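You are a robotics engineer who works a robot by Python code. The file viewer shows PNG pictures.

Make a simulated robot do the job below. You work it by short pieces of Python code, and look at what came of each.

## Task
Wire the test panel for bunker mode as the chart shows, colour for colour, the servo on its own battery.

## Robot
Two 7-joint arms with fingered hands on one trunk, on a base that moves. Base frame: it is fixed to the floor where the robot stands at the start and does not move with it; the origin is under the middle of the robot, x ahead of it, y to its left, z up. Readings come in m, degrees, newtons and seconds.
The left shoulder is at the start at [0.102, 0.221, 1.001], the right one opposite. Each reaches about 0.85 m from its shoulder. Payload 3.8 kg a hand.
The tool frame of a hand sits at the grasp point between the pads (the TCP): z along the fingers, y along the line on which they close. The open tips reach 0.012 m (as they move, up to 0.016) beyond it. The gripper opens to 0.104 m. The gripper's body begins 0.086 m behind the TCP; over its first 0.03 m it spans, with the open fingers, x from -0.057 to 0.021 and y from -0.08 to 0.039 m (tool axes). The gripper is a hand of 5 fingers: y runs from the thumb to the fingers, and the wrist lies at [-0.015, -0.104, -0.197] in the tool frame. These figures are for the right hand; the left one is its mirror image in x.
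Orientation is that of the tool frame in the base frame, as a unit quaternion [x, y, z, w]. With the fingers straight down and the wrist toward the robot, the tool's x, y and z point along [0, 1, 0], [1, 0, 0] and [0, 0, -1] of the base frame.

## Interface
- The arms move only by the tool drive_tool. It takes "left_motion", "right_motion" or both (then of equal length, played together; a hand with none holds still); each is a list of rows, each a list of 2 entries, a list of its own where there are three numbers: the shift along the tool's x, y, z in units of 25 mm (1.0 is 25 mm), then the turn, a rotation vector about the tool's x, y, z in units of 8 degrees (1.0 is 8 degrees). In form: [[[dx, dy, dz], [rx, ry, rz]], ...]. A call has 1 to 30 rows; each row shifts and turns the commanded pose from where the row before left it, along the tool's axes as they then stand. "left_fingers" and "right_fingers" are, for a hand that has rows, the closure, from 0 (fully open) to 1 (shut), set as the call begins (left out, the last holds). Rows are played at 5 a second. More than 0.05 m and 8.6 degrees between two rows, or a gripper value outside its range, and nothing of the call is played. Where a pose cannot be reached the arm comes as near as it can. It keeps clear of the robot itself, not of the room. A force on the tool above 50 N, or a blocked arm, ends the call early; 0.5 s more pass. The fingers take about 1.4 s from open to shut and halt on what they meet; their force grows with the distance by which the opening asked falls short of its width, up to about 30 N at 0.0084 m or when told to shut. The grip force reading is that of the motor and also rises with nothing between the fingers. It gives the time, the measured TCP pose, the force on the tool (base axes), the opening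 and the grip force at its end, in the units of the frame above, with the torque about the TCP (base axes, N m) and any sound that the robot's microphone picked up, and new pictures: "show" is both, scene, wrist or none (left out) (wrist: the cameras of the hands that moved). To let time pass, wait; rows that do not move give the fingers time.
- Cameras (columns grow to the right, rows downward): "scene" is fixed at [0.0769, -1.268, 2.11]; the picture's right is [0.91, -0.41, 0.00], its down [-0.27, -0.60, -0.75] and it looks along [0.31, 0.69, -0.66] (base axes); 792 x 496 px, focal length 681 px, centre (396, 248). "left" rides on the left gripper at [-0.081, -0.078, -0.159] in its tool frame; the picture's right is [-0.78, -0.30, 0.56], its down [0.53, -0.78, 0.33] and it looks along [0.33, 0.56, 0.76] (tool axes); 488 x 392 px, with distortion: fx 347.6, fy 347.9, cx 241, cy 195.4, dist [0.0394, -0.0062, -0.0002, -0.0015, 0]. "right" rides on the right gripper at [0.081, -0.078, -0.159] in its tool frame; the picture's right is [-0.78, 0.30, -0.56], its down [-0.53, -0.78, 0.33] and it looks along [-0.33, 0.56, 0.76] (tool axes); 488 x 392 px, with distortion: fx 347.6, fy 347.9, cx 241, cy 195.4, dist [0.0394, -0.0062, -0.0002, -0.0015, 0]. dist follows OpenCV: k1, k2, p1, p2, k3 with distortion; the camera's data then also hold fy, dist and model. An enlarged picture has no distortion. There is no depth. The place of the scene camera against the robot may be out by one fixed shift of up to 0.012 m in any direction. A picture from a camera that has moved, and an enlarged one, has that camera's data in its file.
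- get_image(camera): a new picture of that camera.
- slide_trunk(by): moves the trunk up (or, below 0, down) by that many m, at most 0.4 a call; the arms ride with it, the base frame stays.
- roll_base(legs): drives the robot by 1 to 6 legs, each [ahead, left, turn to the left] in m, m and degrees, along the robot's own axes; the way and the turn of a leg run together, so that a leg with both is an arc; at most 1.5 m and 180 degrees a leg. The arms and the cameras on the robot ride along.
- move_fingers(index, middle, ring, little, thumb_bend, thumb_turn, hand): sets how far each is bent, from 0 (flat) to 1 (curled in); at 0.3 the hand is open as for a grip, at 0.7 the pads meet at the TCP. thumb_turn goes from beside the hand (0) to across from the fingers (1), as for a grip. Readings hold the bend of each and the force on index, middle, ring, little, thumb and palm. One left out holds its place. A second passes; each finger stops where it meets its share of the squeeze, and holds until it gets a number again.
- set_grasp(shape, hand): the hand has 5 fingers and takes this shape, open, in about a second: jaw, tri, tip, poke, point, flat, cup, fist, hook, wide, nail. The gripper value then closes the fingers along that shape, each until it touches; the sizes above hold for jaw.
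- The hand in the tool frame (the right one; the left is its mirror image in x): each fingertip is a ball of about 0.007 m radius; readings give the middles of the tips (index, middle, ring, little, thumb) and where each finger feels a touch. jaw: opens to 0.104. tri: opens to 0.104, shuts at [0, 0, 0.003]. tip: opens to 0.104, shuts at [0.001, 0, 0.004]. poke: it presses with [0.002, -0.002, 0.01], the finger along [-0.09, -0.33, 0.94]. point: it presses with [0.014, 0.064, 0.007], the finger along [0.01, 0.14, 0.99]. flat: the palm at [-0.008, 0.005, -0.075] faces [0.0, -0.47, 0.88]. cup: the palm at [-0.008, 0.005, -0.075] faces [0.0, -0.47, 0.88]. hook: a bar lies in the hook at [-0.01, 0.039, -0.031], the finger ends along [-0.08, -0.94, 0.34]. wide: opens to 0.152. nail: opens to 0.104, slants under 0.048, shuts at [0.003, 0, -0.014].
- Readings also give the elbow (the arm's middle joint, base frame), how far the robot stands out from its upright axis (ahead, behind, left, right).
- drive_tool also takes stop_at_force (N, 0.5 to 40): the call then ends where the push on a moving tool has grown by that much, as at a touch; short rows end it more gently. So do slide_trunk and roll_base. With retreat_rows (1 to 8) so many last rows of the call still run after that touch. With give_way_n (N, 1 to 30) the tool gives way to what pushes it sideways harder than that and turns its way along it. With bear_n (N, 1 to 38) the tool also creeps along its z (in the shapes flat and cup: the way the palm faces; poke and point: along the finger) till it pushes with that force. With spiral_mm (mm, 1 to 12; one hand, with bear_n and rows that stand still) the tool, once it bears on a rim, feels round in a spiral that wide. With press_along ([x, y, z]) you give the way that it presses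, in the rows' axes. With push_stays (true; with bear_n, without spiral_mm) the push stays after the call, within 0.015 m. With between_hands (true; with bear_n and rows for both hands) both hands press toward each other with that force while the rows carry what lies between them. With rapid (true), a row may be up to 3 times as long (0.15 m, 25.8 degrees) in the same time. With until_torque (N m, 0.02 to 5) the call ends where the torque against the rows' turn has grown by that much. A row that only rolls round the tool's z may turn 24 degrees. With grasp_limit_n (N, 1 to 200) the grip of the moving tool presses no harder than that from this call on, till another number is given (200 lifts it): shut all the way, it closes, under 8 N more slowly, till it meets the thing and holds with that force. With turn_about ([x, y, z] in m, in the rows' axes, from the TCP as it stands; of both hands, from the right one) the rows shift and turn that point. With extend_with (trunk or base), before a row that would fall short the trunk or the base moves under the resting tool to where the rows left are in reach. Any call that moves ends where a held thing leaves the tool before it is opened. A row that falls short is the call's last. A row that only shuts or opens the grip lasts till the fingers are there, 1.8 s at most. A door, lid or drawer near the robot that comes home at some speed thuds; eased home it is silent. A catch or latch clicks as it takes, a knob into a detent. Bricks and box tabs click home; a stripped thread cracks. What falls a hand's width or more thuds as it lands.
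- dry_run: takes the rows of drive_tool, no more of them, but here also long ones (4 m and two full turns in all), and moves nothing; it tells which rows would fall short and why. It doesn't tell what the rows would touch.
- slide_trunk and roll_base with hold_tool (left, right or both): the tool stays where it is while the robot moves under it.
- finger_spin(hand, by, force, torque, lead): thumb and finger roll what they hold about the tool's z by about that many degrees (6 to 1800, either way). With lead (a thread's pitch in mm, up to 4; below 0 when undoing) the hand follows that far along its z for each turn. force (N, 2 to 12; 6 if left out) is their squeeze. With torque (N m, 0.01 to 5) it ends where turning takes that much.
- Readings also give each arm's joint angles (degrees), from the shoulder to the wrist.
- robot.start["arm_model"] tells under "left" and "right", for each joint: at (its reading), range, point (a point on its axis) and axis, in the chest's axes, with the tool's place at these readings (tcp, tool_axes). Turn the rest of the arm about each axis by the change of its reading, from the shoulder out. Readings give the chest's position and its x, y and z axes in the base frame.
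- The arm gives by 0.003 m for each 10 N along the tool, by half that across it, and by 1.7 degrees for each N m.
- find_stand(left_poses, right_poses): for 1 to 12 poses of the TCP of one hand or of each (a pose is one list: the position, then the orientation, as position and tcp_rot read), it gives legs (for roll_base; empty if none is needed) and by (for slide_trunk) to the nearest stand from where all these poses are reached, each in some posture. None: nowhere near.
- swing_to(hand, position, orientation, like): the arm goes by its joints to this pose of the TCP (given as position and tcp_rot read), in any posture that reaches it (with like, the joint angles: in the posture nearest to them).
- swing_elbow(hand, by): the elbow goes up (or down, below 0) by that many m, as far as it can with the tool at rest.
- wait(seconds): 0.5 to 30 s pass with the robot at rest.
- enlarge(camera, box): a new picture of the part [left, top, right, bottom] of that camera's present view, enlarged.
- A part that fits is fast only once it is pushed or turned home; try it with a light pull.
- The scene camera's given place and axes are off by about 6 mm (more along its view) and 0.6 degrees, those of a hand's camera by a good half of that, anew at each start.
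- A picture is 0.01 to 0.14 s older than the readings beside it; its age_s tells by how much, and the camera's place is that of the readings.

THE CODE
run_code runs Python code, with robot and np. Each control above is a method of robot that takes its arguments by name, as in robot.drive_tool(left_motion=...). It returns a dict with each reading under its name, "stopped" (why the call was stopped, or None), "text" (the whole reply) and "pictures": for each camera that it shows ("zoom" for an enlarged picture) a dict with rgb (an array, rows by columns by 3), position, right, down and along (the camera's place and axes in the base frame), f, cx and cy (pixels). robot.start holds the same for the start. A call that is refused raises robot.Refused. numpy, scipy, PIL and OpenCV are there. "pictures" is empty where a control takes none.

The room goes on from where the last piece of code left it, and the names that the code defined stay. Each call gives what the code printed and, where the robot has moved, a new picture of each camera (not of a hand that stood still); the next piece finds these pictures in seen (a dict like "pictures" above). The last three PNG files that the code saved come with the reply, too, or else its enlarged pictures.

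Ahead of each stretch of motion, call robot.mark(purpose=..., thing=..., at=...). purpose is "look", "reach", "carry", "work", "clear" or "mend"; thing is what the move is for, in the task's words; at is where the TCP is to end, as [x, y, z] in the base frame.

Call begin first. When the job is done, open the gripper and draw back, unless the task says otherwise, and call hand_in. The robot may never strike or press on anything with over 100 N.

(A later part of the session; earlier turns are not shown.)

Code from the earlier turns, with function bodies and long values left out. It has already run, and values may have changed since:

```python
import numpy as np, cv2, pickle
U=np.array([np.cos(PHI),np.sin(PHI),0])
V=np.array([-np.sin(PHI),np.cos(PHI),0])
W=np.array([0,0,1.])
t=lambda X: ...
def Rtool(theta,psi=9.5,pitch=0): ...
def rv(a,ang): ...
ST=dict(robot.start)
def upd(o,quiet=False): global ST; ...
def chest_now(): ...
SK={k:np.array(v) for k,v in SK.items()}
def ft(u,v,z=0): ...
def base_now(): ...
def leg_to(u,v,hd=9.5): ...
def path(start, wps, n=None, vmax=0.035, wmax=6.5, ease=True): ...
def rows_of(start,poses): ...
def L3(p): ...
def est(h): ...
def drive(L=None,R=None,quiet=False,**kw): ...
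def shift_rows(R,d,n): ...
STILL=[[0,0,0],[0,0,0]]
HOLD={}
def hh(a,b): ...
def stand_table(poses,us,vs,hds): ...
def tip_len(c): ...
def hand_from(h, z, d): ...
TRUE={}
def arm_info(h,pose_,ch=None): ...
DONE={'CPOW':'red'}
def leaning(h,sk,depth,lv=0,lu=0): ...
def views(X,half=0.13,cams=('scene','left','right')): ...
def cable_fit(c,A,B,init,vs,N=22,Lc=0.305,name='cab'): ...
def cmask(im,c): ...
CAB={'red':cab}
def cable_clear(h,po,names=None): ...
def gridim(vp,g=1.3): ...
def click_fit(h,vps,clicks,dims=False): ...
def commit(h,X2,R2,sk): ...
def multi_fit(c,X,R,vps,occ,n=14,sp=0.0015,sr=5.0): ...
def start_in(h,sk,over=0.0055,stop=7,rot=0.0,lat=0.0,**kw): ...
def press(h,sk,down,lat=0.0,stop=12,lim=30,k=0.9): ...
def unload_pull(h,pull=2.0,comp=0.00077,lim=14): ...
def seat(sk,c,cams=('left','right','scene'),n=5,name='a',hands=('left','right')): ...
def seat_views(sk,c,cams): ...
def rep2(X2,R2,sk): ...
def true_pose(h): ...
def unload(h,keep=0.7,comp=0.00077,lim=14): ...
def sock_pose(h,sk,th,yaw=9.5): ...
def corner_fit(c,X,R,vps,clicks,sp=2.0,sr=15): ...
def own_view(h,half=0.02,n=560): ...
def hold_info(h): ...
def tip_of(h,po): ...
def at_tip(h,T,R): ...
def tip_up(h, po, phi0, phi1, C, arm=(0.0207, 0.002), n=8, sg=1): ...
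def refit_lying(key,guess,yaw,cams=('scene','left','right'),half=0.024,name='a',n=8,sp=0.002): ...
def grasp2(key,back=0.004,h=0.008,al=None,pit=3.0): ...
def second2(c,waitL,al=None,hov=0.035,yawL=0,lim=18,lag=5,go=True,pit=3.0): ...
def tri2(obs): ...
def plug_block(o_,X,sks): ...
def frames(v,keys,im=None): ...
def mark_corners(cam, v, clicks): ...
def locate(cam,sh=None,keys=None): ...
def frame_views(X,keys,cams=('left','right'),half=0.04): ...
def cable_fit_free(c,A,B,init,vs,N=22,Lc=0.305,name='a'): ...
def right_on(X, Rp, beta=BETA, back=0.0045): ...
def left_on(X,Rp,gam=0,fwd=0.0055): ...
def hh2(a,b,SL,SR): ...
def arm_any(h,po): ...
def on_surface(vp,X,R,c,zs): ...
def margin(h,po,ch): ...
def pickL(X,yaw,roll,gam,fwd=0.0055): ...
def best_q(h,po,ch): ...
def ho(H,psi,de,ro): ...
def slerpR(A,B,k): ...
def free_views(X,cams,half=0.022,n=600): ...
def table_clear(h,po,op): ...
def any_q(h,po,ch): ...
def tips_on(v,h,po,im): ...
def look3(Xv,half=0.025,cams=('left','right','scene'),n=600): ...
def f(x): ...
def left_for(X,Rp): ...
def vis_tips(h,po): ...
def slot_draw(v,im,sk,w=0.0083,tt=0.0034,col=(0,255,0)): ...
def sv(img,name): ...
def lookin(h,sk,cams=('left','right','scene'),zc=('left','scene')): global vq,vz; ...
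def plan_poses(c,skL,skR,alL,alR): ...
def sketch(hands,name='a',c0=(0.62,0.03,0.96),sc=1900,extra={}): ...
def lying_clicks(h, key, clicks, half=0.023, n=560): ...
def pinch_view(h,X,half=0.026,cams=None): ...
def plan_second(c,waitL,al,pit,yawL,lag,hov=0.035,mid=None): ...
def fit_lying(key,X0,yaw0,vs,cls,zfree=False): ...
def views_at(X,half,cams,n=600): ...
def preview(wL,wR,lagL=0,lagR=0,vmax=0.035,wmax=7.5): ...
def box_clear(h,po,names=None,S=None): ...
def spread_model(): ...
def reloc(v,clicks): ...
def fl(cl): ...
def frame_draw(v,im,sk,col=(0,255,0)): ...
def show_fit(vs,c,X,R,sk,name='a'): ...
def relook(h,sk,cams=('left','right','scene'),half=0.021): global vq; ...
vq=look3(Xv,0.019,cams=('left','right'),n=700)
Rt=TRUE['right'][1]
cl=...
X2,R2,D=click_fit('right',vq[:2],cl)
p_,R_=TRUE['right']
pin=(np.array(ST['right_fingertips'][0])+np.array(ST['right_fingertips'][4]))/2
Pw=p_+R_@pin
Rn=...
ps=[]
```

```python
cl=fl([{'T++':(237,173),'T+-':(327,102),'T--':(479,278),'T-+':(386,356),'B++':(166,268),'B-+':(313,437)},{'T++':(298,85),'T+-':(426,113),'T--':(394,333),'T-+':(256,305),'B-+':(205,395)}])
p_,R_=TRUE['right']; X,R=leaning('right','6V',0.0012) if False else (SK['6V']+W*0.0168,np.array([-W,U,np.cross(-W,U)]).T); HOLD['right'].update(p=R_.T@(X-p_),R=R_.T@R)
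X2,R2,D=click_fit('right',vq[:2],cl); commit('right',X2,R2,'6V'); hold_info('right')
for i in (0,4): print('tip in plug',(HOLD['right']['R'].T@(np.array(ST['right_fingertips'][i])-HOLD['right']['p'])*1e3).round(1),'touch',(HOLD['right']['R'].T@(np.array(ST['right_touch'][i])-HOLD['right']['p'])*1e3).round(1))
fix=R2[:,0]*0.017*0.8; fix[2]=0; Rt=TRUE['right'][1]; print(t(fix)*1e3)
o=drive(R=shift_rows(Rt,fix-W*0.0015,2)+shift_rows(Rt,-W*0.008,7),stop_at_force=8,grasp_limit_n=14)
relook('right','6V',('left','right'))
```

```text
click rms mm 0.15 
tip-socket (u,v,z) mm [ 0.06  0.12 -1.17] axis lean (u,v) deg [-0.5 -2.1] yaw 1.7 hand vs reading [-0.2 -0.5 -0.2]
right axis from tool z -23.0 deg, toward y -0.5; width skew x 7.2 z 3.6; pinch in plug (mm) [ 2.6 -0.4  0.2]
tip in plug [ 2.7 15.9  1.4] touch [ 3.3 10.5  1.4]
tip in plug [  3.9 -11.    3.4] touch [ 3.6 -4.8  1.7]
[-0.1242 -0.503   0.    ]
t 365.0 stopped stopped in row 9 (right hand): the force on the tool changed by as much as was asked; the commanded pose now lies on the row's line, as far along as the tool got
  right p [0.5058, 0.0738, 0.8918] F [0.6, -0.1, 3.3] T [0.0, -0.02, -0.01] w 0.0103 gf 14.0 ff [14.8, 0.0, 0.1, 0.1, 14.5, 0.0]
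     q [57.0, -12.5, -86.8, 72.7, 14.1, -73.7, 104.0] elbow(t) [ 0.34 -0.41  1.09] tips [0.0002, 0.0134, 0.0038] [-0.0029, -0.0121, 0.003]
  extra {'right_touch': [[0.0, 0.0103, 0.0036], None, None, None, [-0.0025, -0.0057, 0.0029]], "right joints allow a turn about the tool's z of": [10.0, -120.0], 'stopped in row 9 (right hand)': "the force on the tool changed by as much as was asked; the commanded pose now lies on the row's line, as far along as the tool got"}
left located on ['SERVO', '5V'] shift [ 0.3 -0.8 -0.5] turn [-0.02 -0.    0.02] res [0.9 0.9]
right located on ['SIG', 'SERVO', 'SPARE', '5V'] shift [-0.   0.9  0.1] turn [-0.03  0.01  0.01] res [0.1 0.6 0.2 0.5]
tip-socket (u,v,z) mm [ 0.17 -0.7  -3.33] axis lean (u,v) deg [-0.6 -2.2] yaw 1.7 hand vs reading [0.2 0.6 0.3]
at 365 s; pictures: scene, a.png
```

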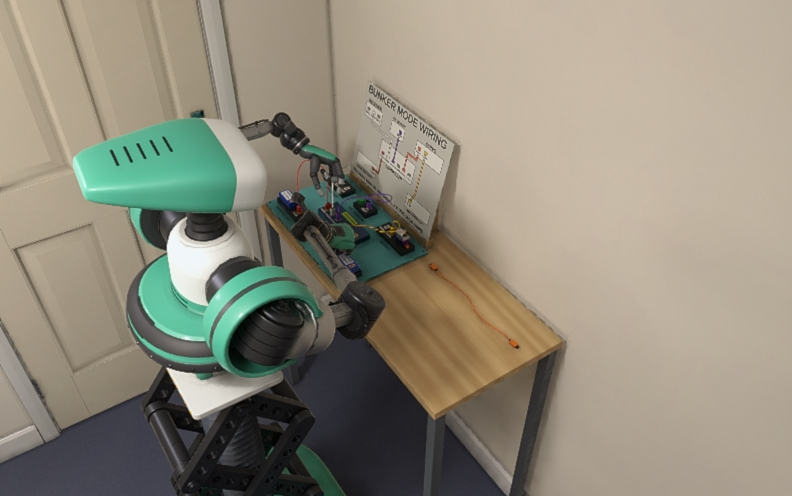

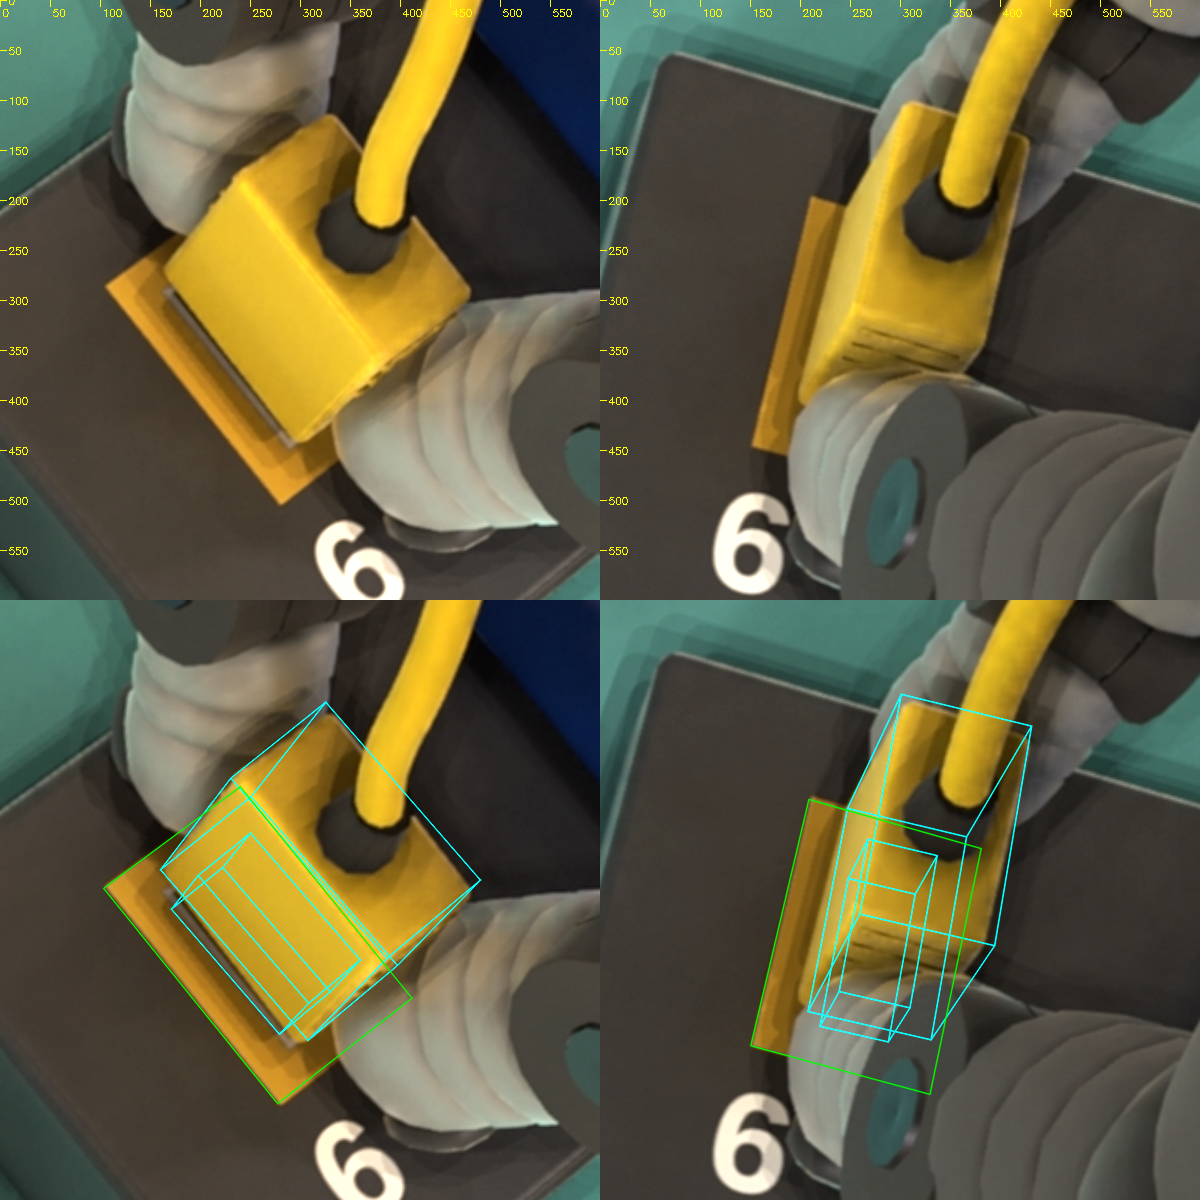

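```python
cl=fl([{'T++':(238,176),'T+-':(333,111),'T--':(473,292),'T-+':(377,364),'B++':(162,268),'B-+':(299,448)},{'T++':(306,100),'T+-':(431,139),'T--':(388,354),'T-+':(256,313),'B-+':(199,400)}])
X2,R2,D=click_fit('right',vq[:2],cl); commit('right',X2,R2,'6V')
Rn=Rtool(-18,9.5); Pw=X2-R2[:,0]*0.0042; g=(Pw-Rn@np.array([0,-0.0008,0.0036]),Rn); print(t(g[0]).round(4),t(TRUE['right'][0]).round(4),arm_info('right',g)[0])
robot.mark(purpose='mend',thing='yellow lead, far plug',at=L3(g[0]))
o=drive(R=shift_rows(TRUE['right'][1],W*0.0016,1),quiet=True,grasp_limit_n=8); print(o['right_ft_force'])
o=drive(R=[STILL]*2,right_fingers=0.76,quiet=True); print(o['right_ft_force'],o['right_fingertips'])
del HOLD['right']; s=true_pose('right')
o=drive(R=rows_of(s,path(s,[g],n=4,ease=False))+[STILL],stop_at_force=3)
vq=look3(SK['6V']+W*0.012,0.023,cams=('left','right'),n=700); sv(np.hstack([gridim(v,1.15) for v in vq]),'a')
```

```text
click rms mm 0.17 
tip-socket (u,v,z) mm [ 0.19 -0.05 -3.67] axis lean (u,v) deg [ 0.  -0.9] yaw -1.4 hand vs reading [0.2 0.6 0.3]
[ 0.5117 -0.01    0.8989] [ 0.5116 -0.0109  0.8924] 10.97865471650482
[-0.9, -1.0, 0.9]
[-0.4, 0.1, -0.1] [[0.0004, 0.0199, 0.0047], [-0.0091, -0.0034, -0.0481], [-0.025, -0.007, -0.056], [-0.0359, -0.0077, -0.0627], [-0.0002, -0.0204, 0.0027]]
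right located on ['SIG', 'SERVO', 'SPARE', '5V'] shift [ 0.4 -0.6 -1.3] turn [ 0.02 -0.03  0.01] res [0.  0.5 0.2 0.6]
t 368.7 stopped None
  right p [0.5059, 0.075, 0.8984] F [-0.4, -0.1, -0.5] T [-0.02, -0.01, 0.0] w 0.0244 gf 0.0 ff [0.0, 0.0, 0.0, 0.1, 0.0, 0.0]
     q [58.8, -12.1, -86.2, 72.8, 18.3, -72.1, 96.2] elbow(t) [ 0.35 -0.41  1.1 ] tips [0.0004, 0.0199, 0.0047] [-0.0002, -0.0204, 0.0027]
  extra {"right joints allow a turn about the tool's z of": [20.0, -60.0]}
left located on ['SERVO', '5V'] shift [ 0.2 -0.9 -0.5] turn [-0.02 -0.01  0.03] res [0.9 0.9]
right located on ['SIG', 'SERVO', 'SPARE', '5V'] shift [ 1.4 -0.4  0. ] turn [-0.03 -0.02  0.07] res [0.1 0.5 0.4 0.9]
at 369 s; pictures: scene, right, a.png
```

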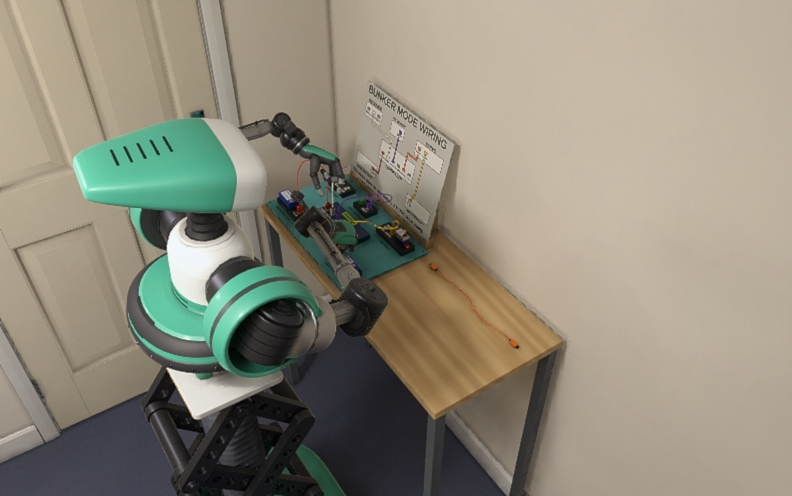

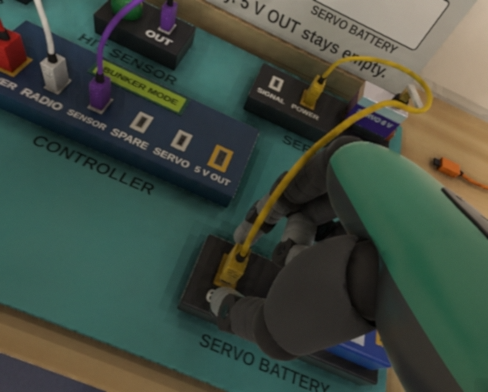

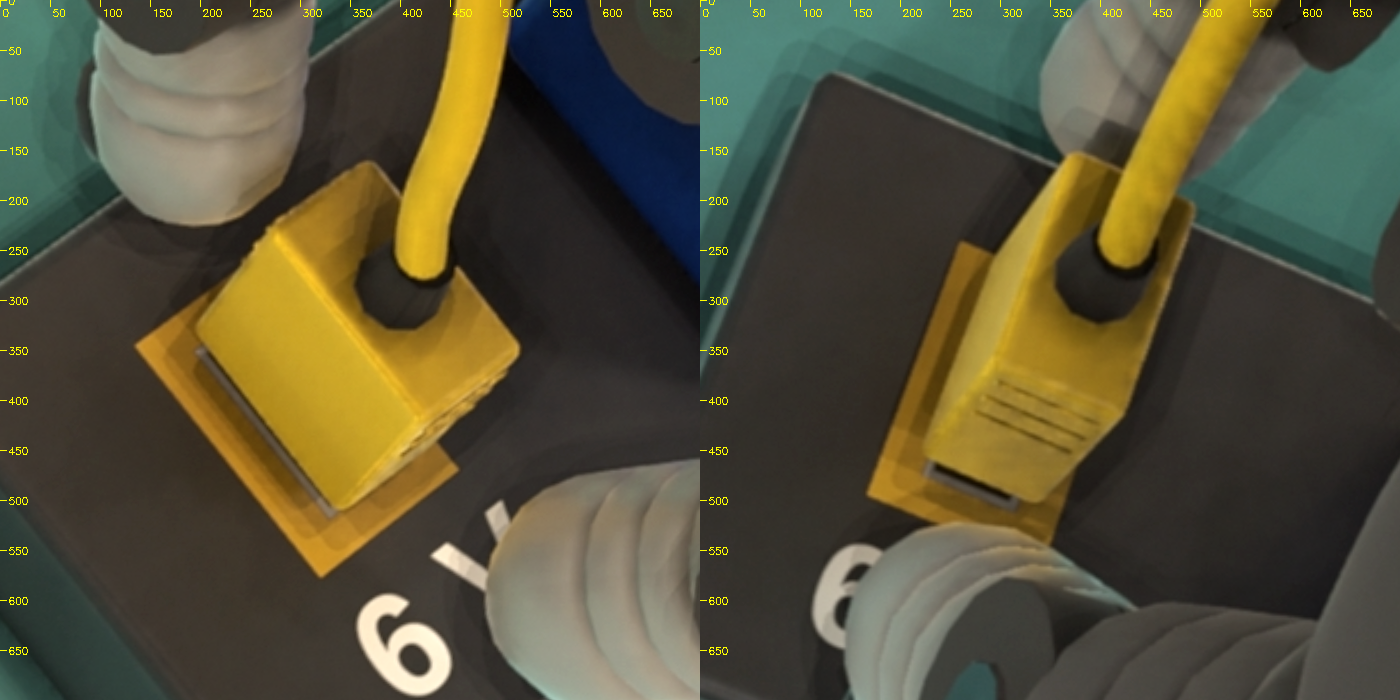

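```python
TRUE['right']=hand_from('right',vq[1]['z'],vq[1]['d']); p_,R_=TRUE['right']; HOLD['right']=dict(c='yellow',p=R_.T@(X2-p_),R=R_.T@R2)
cl=fl([{'T++':(273,231),'T+-':(371,158),'T--':(522,348),'T-+':(423,421),'B++':(193,323),'B-+':(340,514)},{'T++':(372,149),'T+-':(498,206),'T--':(425,412),'T-+':(292,358),'B-+':(222,460),'B--':(340,505)}])
X2,R2,D=click_fit('right',vq[:2],cl); commit('right',X2,R2,'6V'); hold_info('right')
pin=HOLD['right']['R'].T@(np.array([0,-0.001,0.0036])-HOLD['right']['p'])
tipX=X2+R2[:,0]*tip_len('yellow'); want=np.array([SK['6V'][0],SK['6V'][1],tipX[2]+0.018+0.004]); want=want*0.6+0.4*(X2-R2[:,0]*0.004)
dlt=want-(p_+R_@np.array([0,-0.001,0.0036])); print('move mm',(t(dlt)*1e3).round(1))
robot.mark(purpose='reach',thing='yellow lead, far plug',at=L3(p_+dlt))
o=drive(R=shift_rows(R_,dlt,2)+[STILL]*3,right_fingers=1.0,grasp_limit_n=12)
relook('right','6V',('left','right'))
```

```text
click rms mm 0.16 
tip-socket (u,v,z) mm [-0.1  -0.05 -3.52] axis lean (u,v) deg [-1.1 -1.3] yaw -1.3 hand vs reading [ 1.  -0.3  0. ]
right axis from tool z -19.5 deg, toward y -0.9; width skew x -1.5 z 0.5; pinch in plug (mm) [-3.4 -0.9 -0.4]
move mm [ 0.7 -0.6  0.6]
t 370.4 stopped None
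  right p [0.5067, 0.0745, 0.8978] F [0.6, 0.3, 0.5] T [-0.04, 0.01, -0.02] w 0.0084 gf 12.0 ff [12.7, 0.0, 0.0, 0.0, 11.1, 0.1]
     q [58.9, -12.0, -86.1, 72.8, 18.4, -72.1, 96.1] elbow(t) [ 0.35 -0.41  1.1 ] tips [0.0015, 0.0117, 0.0038] [-0.0006, -0.0134, 0.0027]
  extra {'left_mean force': [-0.02, 0.15, -0.01], 'right_mean force': [1.25, 0.15, 0.41], 'right_touch': [[0.0002, 0.0084, 0.0051], None, None, None, [0.0001, -0.0078, 0.0031]], "right joints allow a turn about the tool's z of": [20.0, -60.0]}
left located on ['SERVO', '5V'] shift [ 0.2 -0.8 -0.5] turn [-0.02 -0.01  0.02] res [0.9 0.8]
right located on ['SIG', 'SERVO', 'SPARE', '5V'] shift [ 0.7  0.2 -0.5] turn [-0.01  0.02  0.07] res [0.3 0.5 0.3 0.6]
tip-socket (u,v,z) mm [ 1.53 -0.35 -2.73] axis lean (u,v) deg [-1.1 -1.4] yaw -1.4 hand vs reading [0.7 0.3 0. ]
at 370 s; pictures: scene, right, a.png
```

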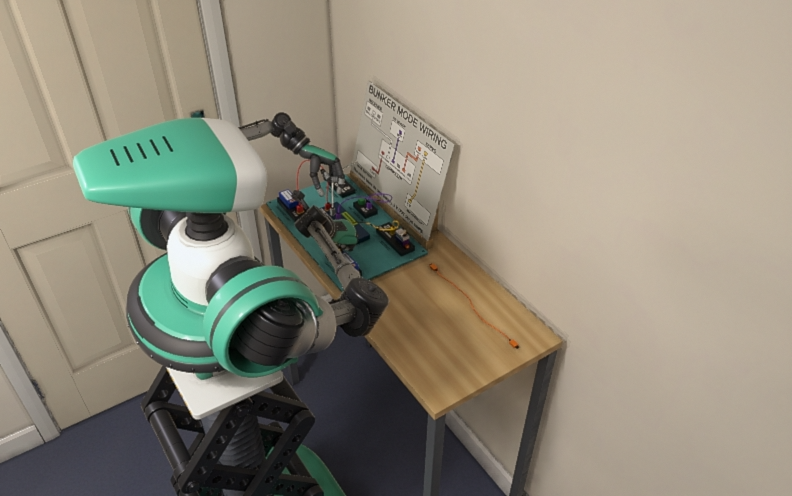

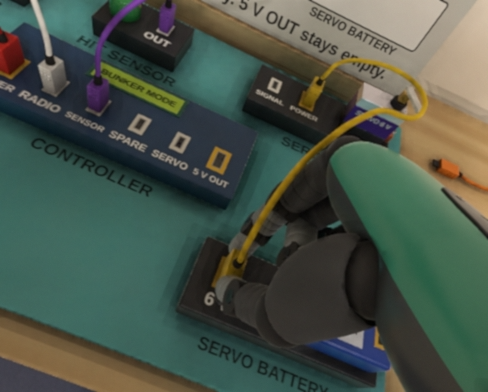

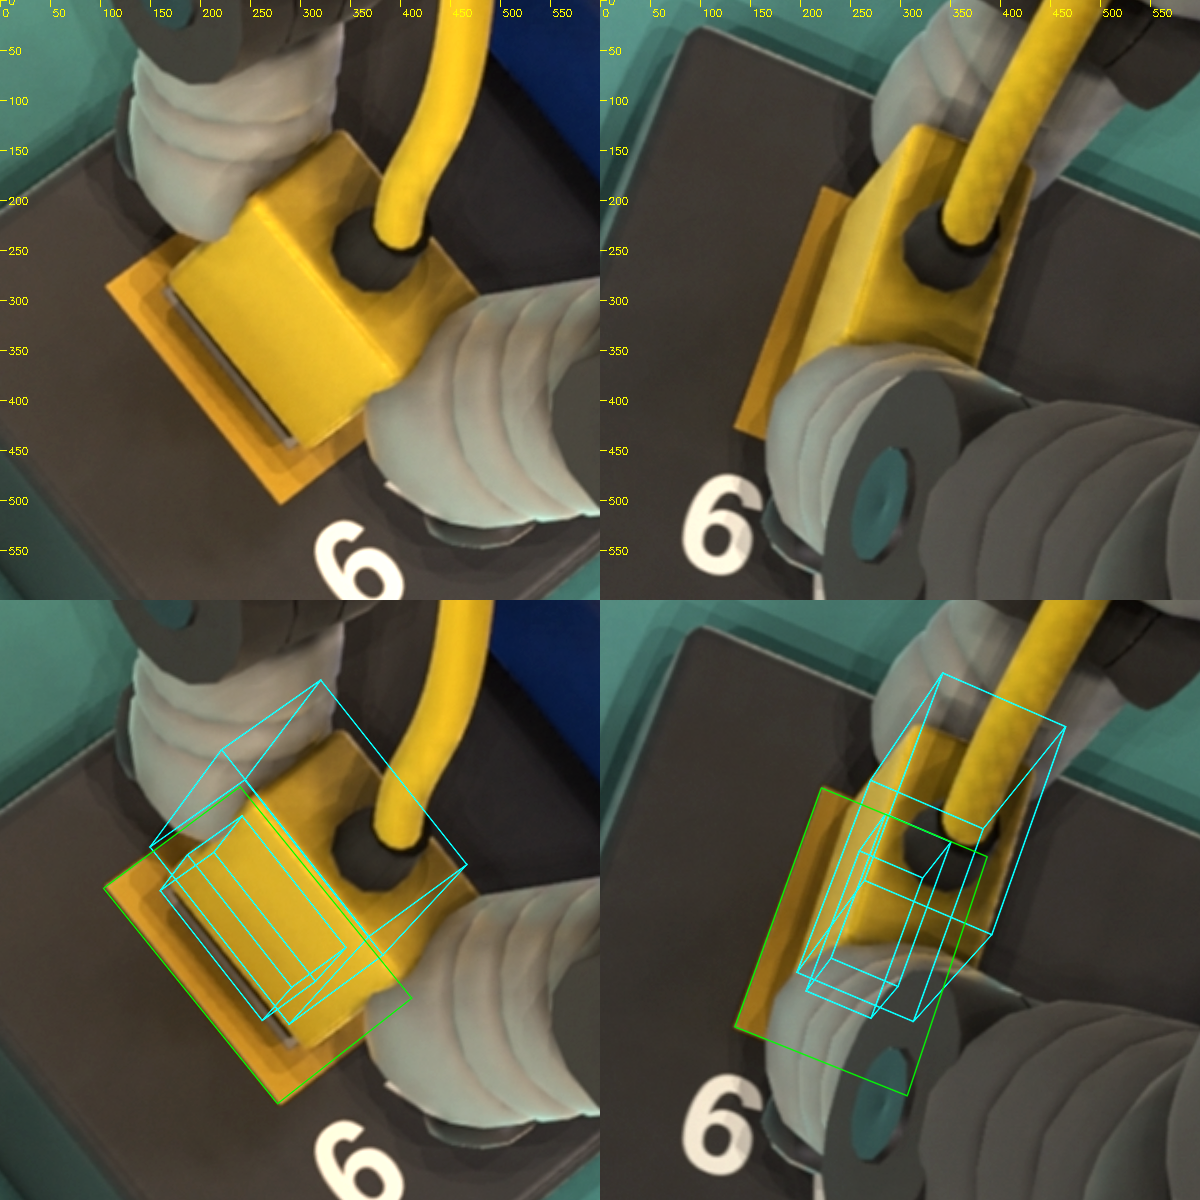

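```python
cl=fl([{'T++':(250,195),'T+-':(342,127),'T-+':(399,378),'B++':(165,277),'B-+':(303,452)},{'T++':(313,123),'T+-':(437,172),'T-+':(243,345)}])
X2,R2,D=click_fit('right',vq[:2],cl); commit('right',X2,R2,'6V'); hold_info('right')
robot.mark(purpose='work',thing='yellow lead, far plug into servo battery 6 V',at=L3(TRUE['right'][0]-W*0.008))
o=press('right','6V',0.019,lat=-0.02,stop=19,lim=26,k=0.9)
relook('right','6V',('left','right'))
```

```text
click rms mm 0.20 
tip-socket (u,v,z) mm [ 0.2  -0.03 -3.84] axis lean (u,v) deg [ 3.3 -1. ] yaw 1.5 hand vs reading [0.7 0.3 0. ]
right axis from tool z -19.1 deg, toward y 3.5; width skew x 2.6 z -2.8; pinch in plug (mm) [-4.4  2.1 -0.1]
t 374.3 stopped stopped in row 17 (right hand): the force on the tool changed by as much as was asked; the commanded pose now lies on the row's line, as far along as the tool got
  right p [0.5082, 0.0755, 0.892] F [-0.3, 1.2, 2.4] T [-0.02, -0.01, 0.01] w 0.0063 gf 26.2 ff [26.5, 0.1, 0.0, 0.1, 27.0, 0.0]
     q [58.0, -12.0, -86.0, 72.0, 17.5, -70.9, 95.9] elbow(t) [ 0.35 -0.41  1.09] tips [0.0009, 0.011, 0.0042] [-0.0005, -0.013, 0.0034]
  extra {'right_touch': [[0.0013, 0.0074, 0.0038], None, None, None, [0.0005, -0.0079, 0.0027]], "right joints allow a turn about the tool's z of": [20.0, -60.0], 'heard': 'snap', 'stopped in row 17 (right hand)': "the force on the tool changed by as much as was asked; the commanded pose now lies on the row's line, as far along as the tool got"}
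left located on ['SERVO', '5V'] shift [ 0.3 -0.7 -0.6] turn [-0.02  0.01  0.03] res [1.2 1.2]
right located on ['SIG', 'SERVO', 'SPARE', '5V'] shift [ 0.3 -0.6 -0.7] turn [-0.   -0.02  0.04] res [0.1 0.6 0.1 0.5]
tip-socket (u,v,z) mm [ 1.08  0.01 -9.87] axis lean (u,v) deg [ 3.3 -0.8] yaw 1.7 hand vs reading [ 0.3 -0.6 -0.2]
at 374 s; pictures: scene, right, a.png
```

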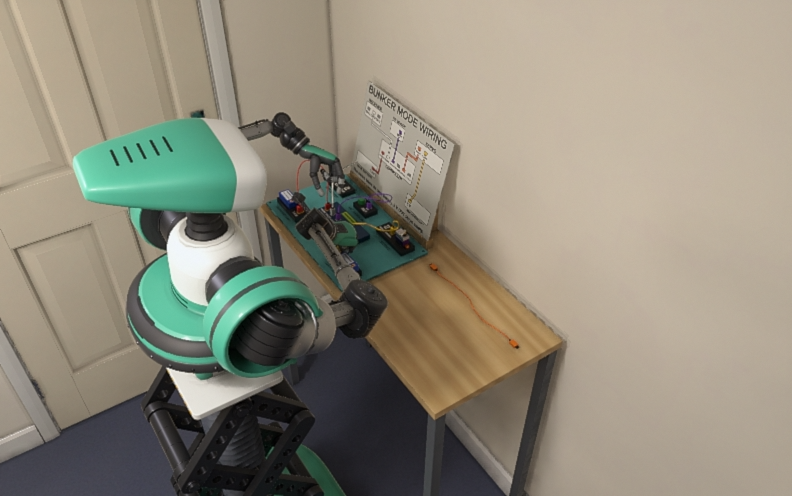

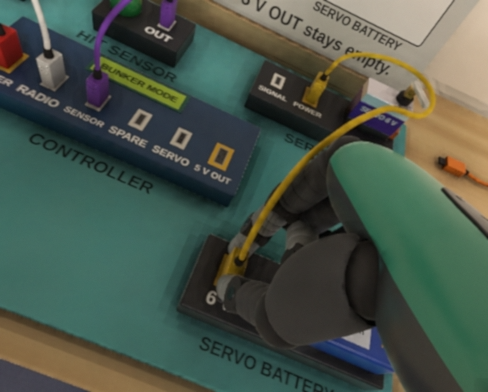

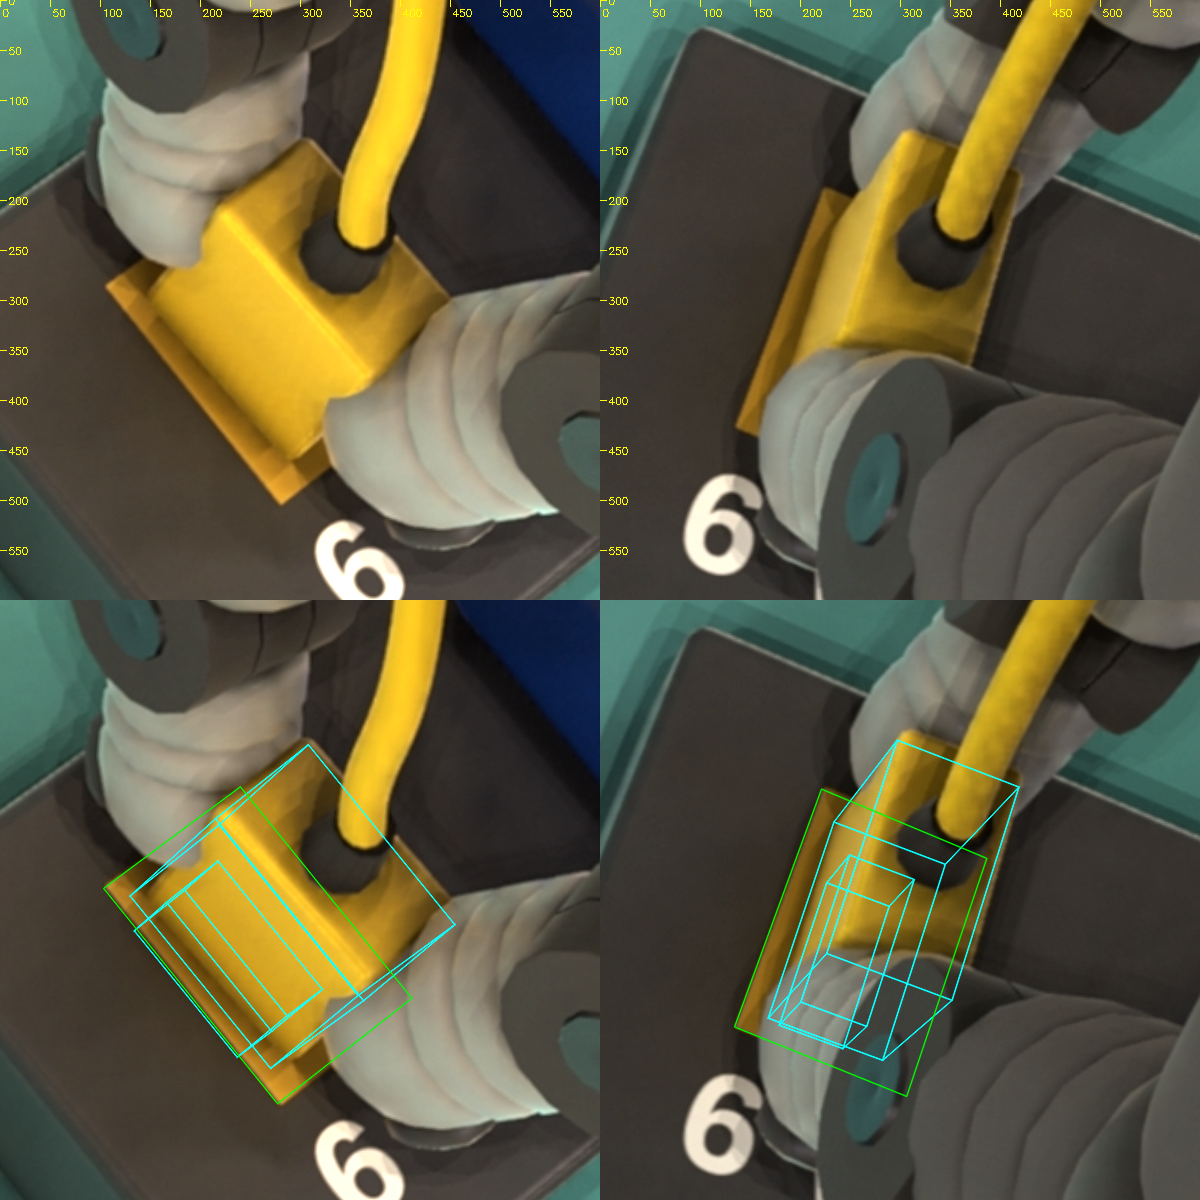

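```python
vs=views(ft(0.60,-0.03,0.95),0.13)
init=[ft(0.525,-0.012,0.94),ft(0.57,-0.03,0.97),ft(0.62,-0.06,0.975),ft(0.665,-0.06,0.96),ft(0.688,-0.035,0.935)]
CAB['yellow']=cable_fit('yellow',SK['6V']+W*0.026,SK['SPOW']+W*0.026,init,vs,name='a'); print(np.array([t(x) for x in CAB['yellow']]).round(3))
p0,R0=est('right'); HOLD.pop('right',None)
for name,wp in {'a':[(0,-0.012,0.014),(-0.004,-0.027,0.028),(-0.04,-0.07,0.05),(-0.04,-0.15,0.10)],'b':[(0,-0.016,0.010),(-0.012,-0.03,0.028),(-0.05,-0.05,0.05),(-0.05,-0.15,0.10)]}.items():
    ps=path((p0,R0),[(p0+ft(*w),R0) for w in wp],vmax=0.012)
    print(name,[round(float(cable_clear('right',q,['yellow'])),3) for q in ps]); print('  box',[round(float(box_clear('right',q,['batt'])),3) for q in ps])
```

```text
[[ 0.511 -0.009  0.903]
 [ 0.515 -0.008  0.917]
 [ 0.521 -0.008  0.929]
 [ 0.529 -0.01   0.941]
 [ 0.539 -0.013  0.95 ]
 [ 0.55  -0.017  0.958]
 [ 0.562 -0.024  0.963]
 [ 0.573 -0.031  0.965]
 [ 0.585 -0.039  0.965]
 [ 0.595 -0.049  0.962]
 [ 0.603 -0.06   0.957]
 [ 0.612 -0.069  0.953]
 [ 0.623 -0.078  0.951]
 [ 0.636 -0.084  0.949]
 [ 0.65  -0.085  0.947]
 [ 0.663 -0.082  0.945]
 [ 0.673 -0.072  0.943]
 [ 0.68  -0.06   0.94 ]
 [ 0.683 -0.047  0.936]
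 [ 0.686 -0.036  0.928]
 [ 0.687 -0.028  0.917]
 [ 0.687 -0.026  0.903]]
a [-0.002, 0.0, 0.004, 0.007, 0.014, 0.021, 0.028, 0.037, 0.047, 0.057, 0.068, 0.077, 0.087, 0.096, 0.105, 0.115, 0.124, 0.132, 0.139, 0.143, 0.146, 0.147]
  box [0.013, 0.016, 0.016, 0.012, 0.011, 0.015, 0.018, 0.022, 0.026, 0.03, 0.034, 0.04, 0.046, 0.052, 0.058, 0.065, 0.072, 0.081, 0.088, 0.093, 0.096, 0.097]
b [-0.002, 0.001, 0.005, 0.01, 0.015, 0.02, 0.026, 0.033, 0.042, 0.052, 0.062, 0.071, 0.08, 0.09, 0.099, 0.109, 0.119, 0.128, 0.137, 0.144, 0.149, 0.152, 0.153]
  box [0.013, 0.014, 0.013, 0.007, 0.007, 0.011, 0.017, 0.022, 0.027, 0.033, 0.039, 0.044, 0.049, 0.054, 0.058, 0.063, 0.069, 0.076, 0.083, 0.09, 0.094, 0.097, 0.098]
at 374 s; pictures: a.png
```

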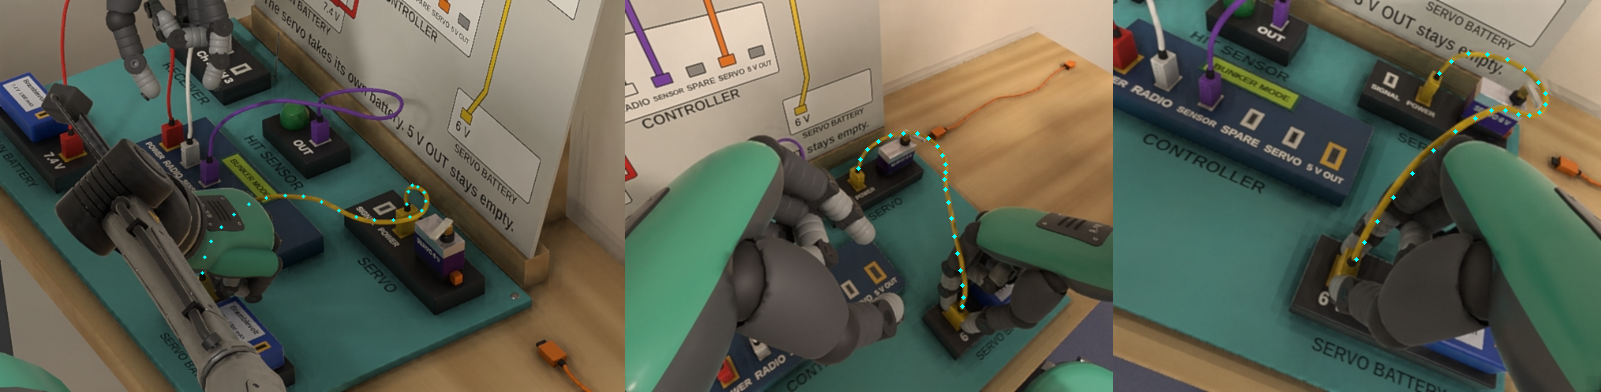

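```python
wp=[(0,-0.012,0.014),(-0.004,-0.027,0.028),(-0.035,-0.07,0.052)]
ps=path((p0,R0),[(p0+ft(*w),R0) for w in wp],vmax=0.014)
robot.mark(purpose='clear',thing='yellow lead',at=L3(ps[-1][0]))
o=drive(R=[STILL]*3+rows_of((p0,R0),ps),right_fingers=0.73,quiet=True); print(o['stopped'],o['right_ft_force'],o['right_gripper_width'],o.get('heard'))
DONE['6V']='yellow'; SKIP=set()
seat('6V','yellow')
ch=chest_now()
for al in (50,52,55):
    gL=grasp2(('orange','n'),al=al,pit=0.5); gR=grasp2(('orange','f'),al=al,pit=0.5)
    print(al,best_q('left',gL,ch),best_q('right',gR,ch))
res=stand_table([('left',*gL),('right',*gR)],[0.09,0.12,0.15],[-0.28,-0.31,-0.34],[0])
for r in sorted(res,key=lambda r:-r[0]): print(np.round(r[:6],2),r[6])
res=stand_table([('left',SK['SIG']+W*0.016,Rtool(35)),('right',SK['SERVO']+W*0.016,Rtool(-35)),('right',ft(0.60,-0.16,0.99),Rtool(-35))],[0.06,0.09,0.12],[-0.08,-0.12,-0.16,-0.20],[0])
for r in sorted(res,key=lambda r:-r[0]): print(np.round(r[:6],2),r[6])
```

```text
None [-1.1, 0.3, 0.1] 0.0276 None
left located on ['SERVO', '5V'] shift [ 0.2 -0.9 -0.5] turn [-0.02 -0.01  0.03] res [0.9 0.9]
right located on ['SIG', 'SERVO', 'SPARE', '5V'] shift [ 0.4  0.6 -0.4] turn [ 0.05  0.03 -0.02] res [0.5 0.3 0.2 0.8]
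scores [345, 345, 341, 330, 324]
6V yellow body bottom over socket (u,v,z) mm [-0.13  0.07  0.36] lean [0.5 0.2] yaw 2.4
50 (5, [66, -18, -91, 17, 11, -74, 44]) (37, [74, 17, -106, 60, 23, -78, 52])
52 (-1, None) (37, [75, 15, -110, 58, 25, -78, 53])
55 (-1, None) (35, [73, 14, -108, 55, 22, -80, 51])
[26.78  0.12 -0.34  0.   -0.13 51.5 ] [27. 30.]
[25.21  0.15 -0.34  0.   -0.1  62.6 ] [25. 27.]
[23.47  0.15 -0.31  0.   -0.1  56.82] [23. 29.]
[20.64  0.12 -0.31  0.   -0.13 44.25] [21. 31.]
[19.73  0.15 -0.28  0.   -0.11 49.55] [20. 32.]
[19.68  0.09 -0.34  0.   -0.17 35.64] [20. 26.]
[12.6   0.12 -0.28  0.   -0.14 33.88] [13. 33.]
[ 9.41  0.09 -0.31  0.   -0.19 21.08] [ 9. 32.]
[-1.    0.09 -0.28  0.   -1.   53.52] [-1. 36.]
[39.44  0.06 -0.08  0.    0.29 70.55] [59. 40. 39.]
[33.19  0.09 -0.12  0.    0.29 79.83] [64. 35. 33.]
[32.66  0.06 -0.12  0.    0.27 70.26] [63. 33. 40.]
[32.33  0.09 -0.08  0.    0.31 80.1 ] [64. 42. 32.]
[28.36  0.12 -0.16  0.    0.28 82.98] [57. 29. 28.]
[27.39  0.09 -0.16  0.    0.26 76.22] [65. 27. 35.]
[26.49  0.12 -0.12  0.    0.31 88.27] [56. 37. 26.]
[25.6   0.12 -0.08  0.    0.33 88.53] [55. 44. 26.]
[24.85  0.06 -0.16  0.    0.24 68.45] [66. 25. 42.]
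[21.35  0.12 -0.2   0.    0.25 74.54] [59. 21. 31.]
[19.2   0.09 -0.2   0.    0.24 67.27] [68. 19. 38.]
[16.26  0.06 -0.2   0.    0.21 58.61] [64. 16. 45.]
at 378 s; pictures: scene, right, a.png
```

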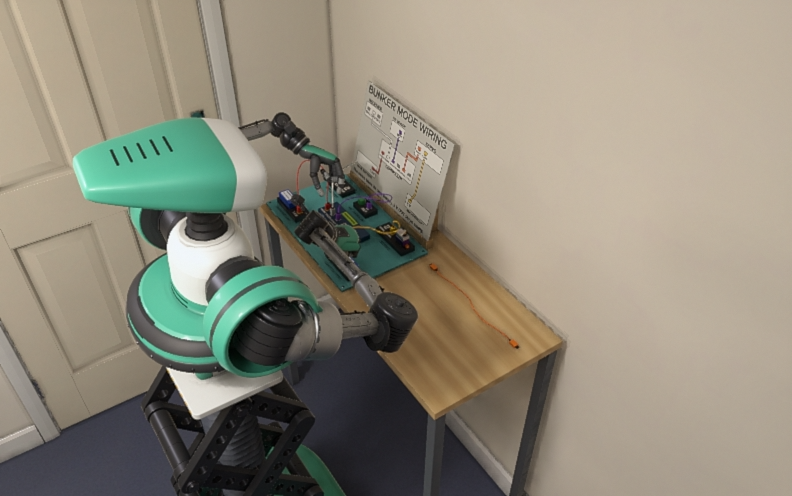

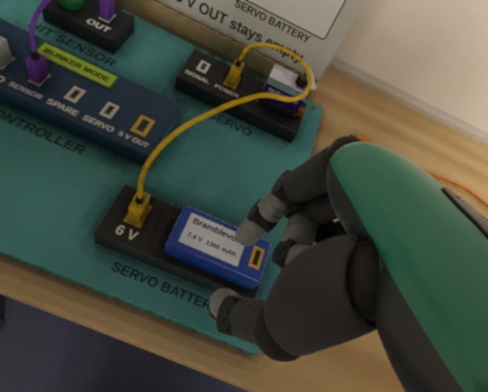

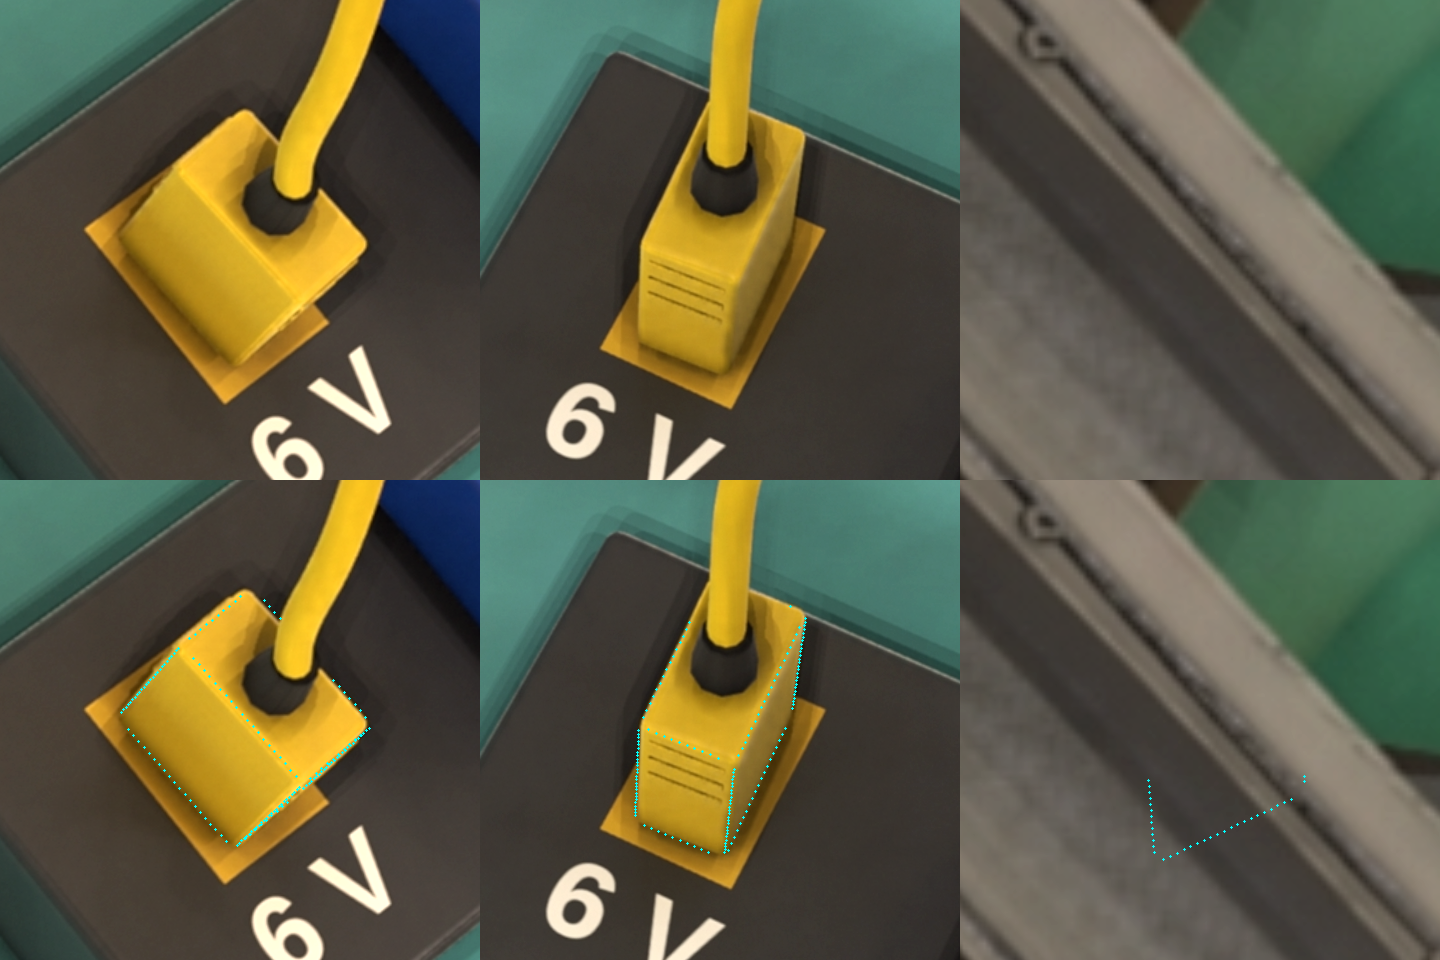

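```python
vs=views(ft(0.62,0.02,0.95),0.13)
CAB['yellow']=cable_fit('yellow',SK['6V']+W*0.026,SK['SPOW']+W*0.026,list(CAB['yellow'][3:-3:3]),vs,name='a'); print(np.array([t(x) for x in CAB['yellow'][::3]]).round(3))
stand=(0.125,-0.335,0); b=t(np.r_[base_now()[:2],0]); dv=ft(stand[0]-b[0],stand[1]-b[1],0)
cl_=[(round(float(cable_clear(h,(est(h)[0]+dv*k,est(h)[1]))),3)) for h in('left','right') for k in (0,0.5,1)]; print(cl_)
if min(cl_)>0.015:
    robot.mark(purpose='reach',thing='orange lead',at=L3(est('left')[0]+dv))
    o=upd(robot.roll_base(legs=[leg_to(stand[0],stand[1],9.5)]),True)
    print(o['stopped'], t(np.r_[base_now()[:2],0]), base_now()[2], t(est('left')[0]), t(est('right')[0]))
```

```text
[[ 0.511 -0.009  0.903]
 [ 0.525 -0.013  0.941]
 [ 0.556 -0.032  0.961]
 [ 0.589 -0.058  0.959]
 [ 0.62  -0.084  0.948]
 [ 0.66  -0.08   0.947]
 [ 0.681 -0.046  0.937]
 [ 0.687 -0.026  0.903]]
[0.047, 0.052, 0.045, 0.063, 0.076, 0.086]
None [ 0.1256 -0.3329  0.    ] 9.9 [0.5815 0.0193 1.0173] [ 0.5101 -0.1364  0.9441]
at 380 s; pictures: scene, right, left, a.png
```

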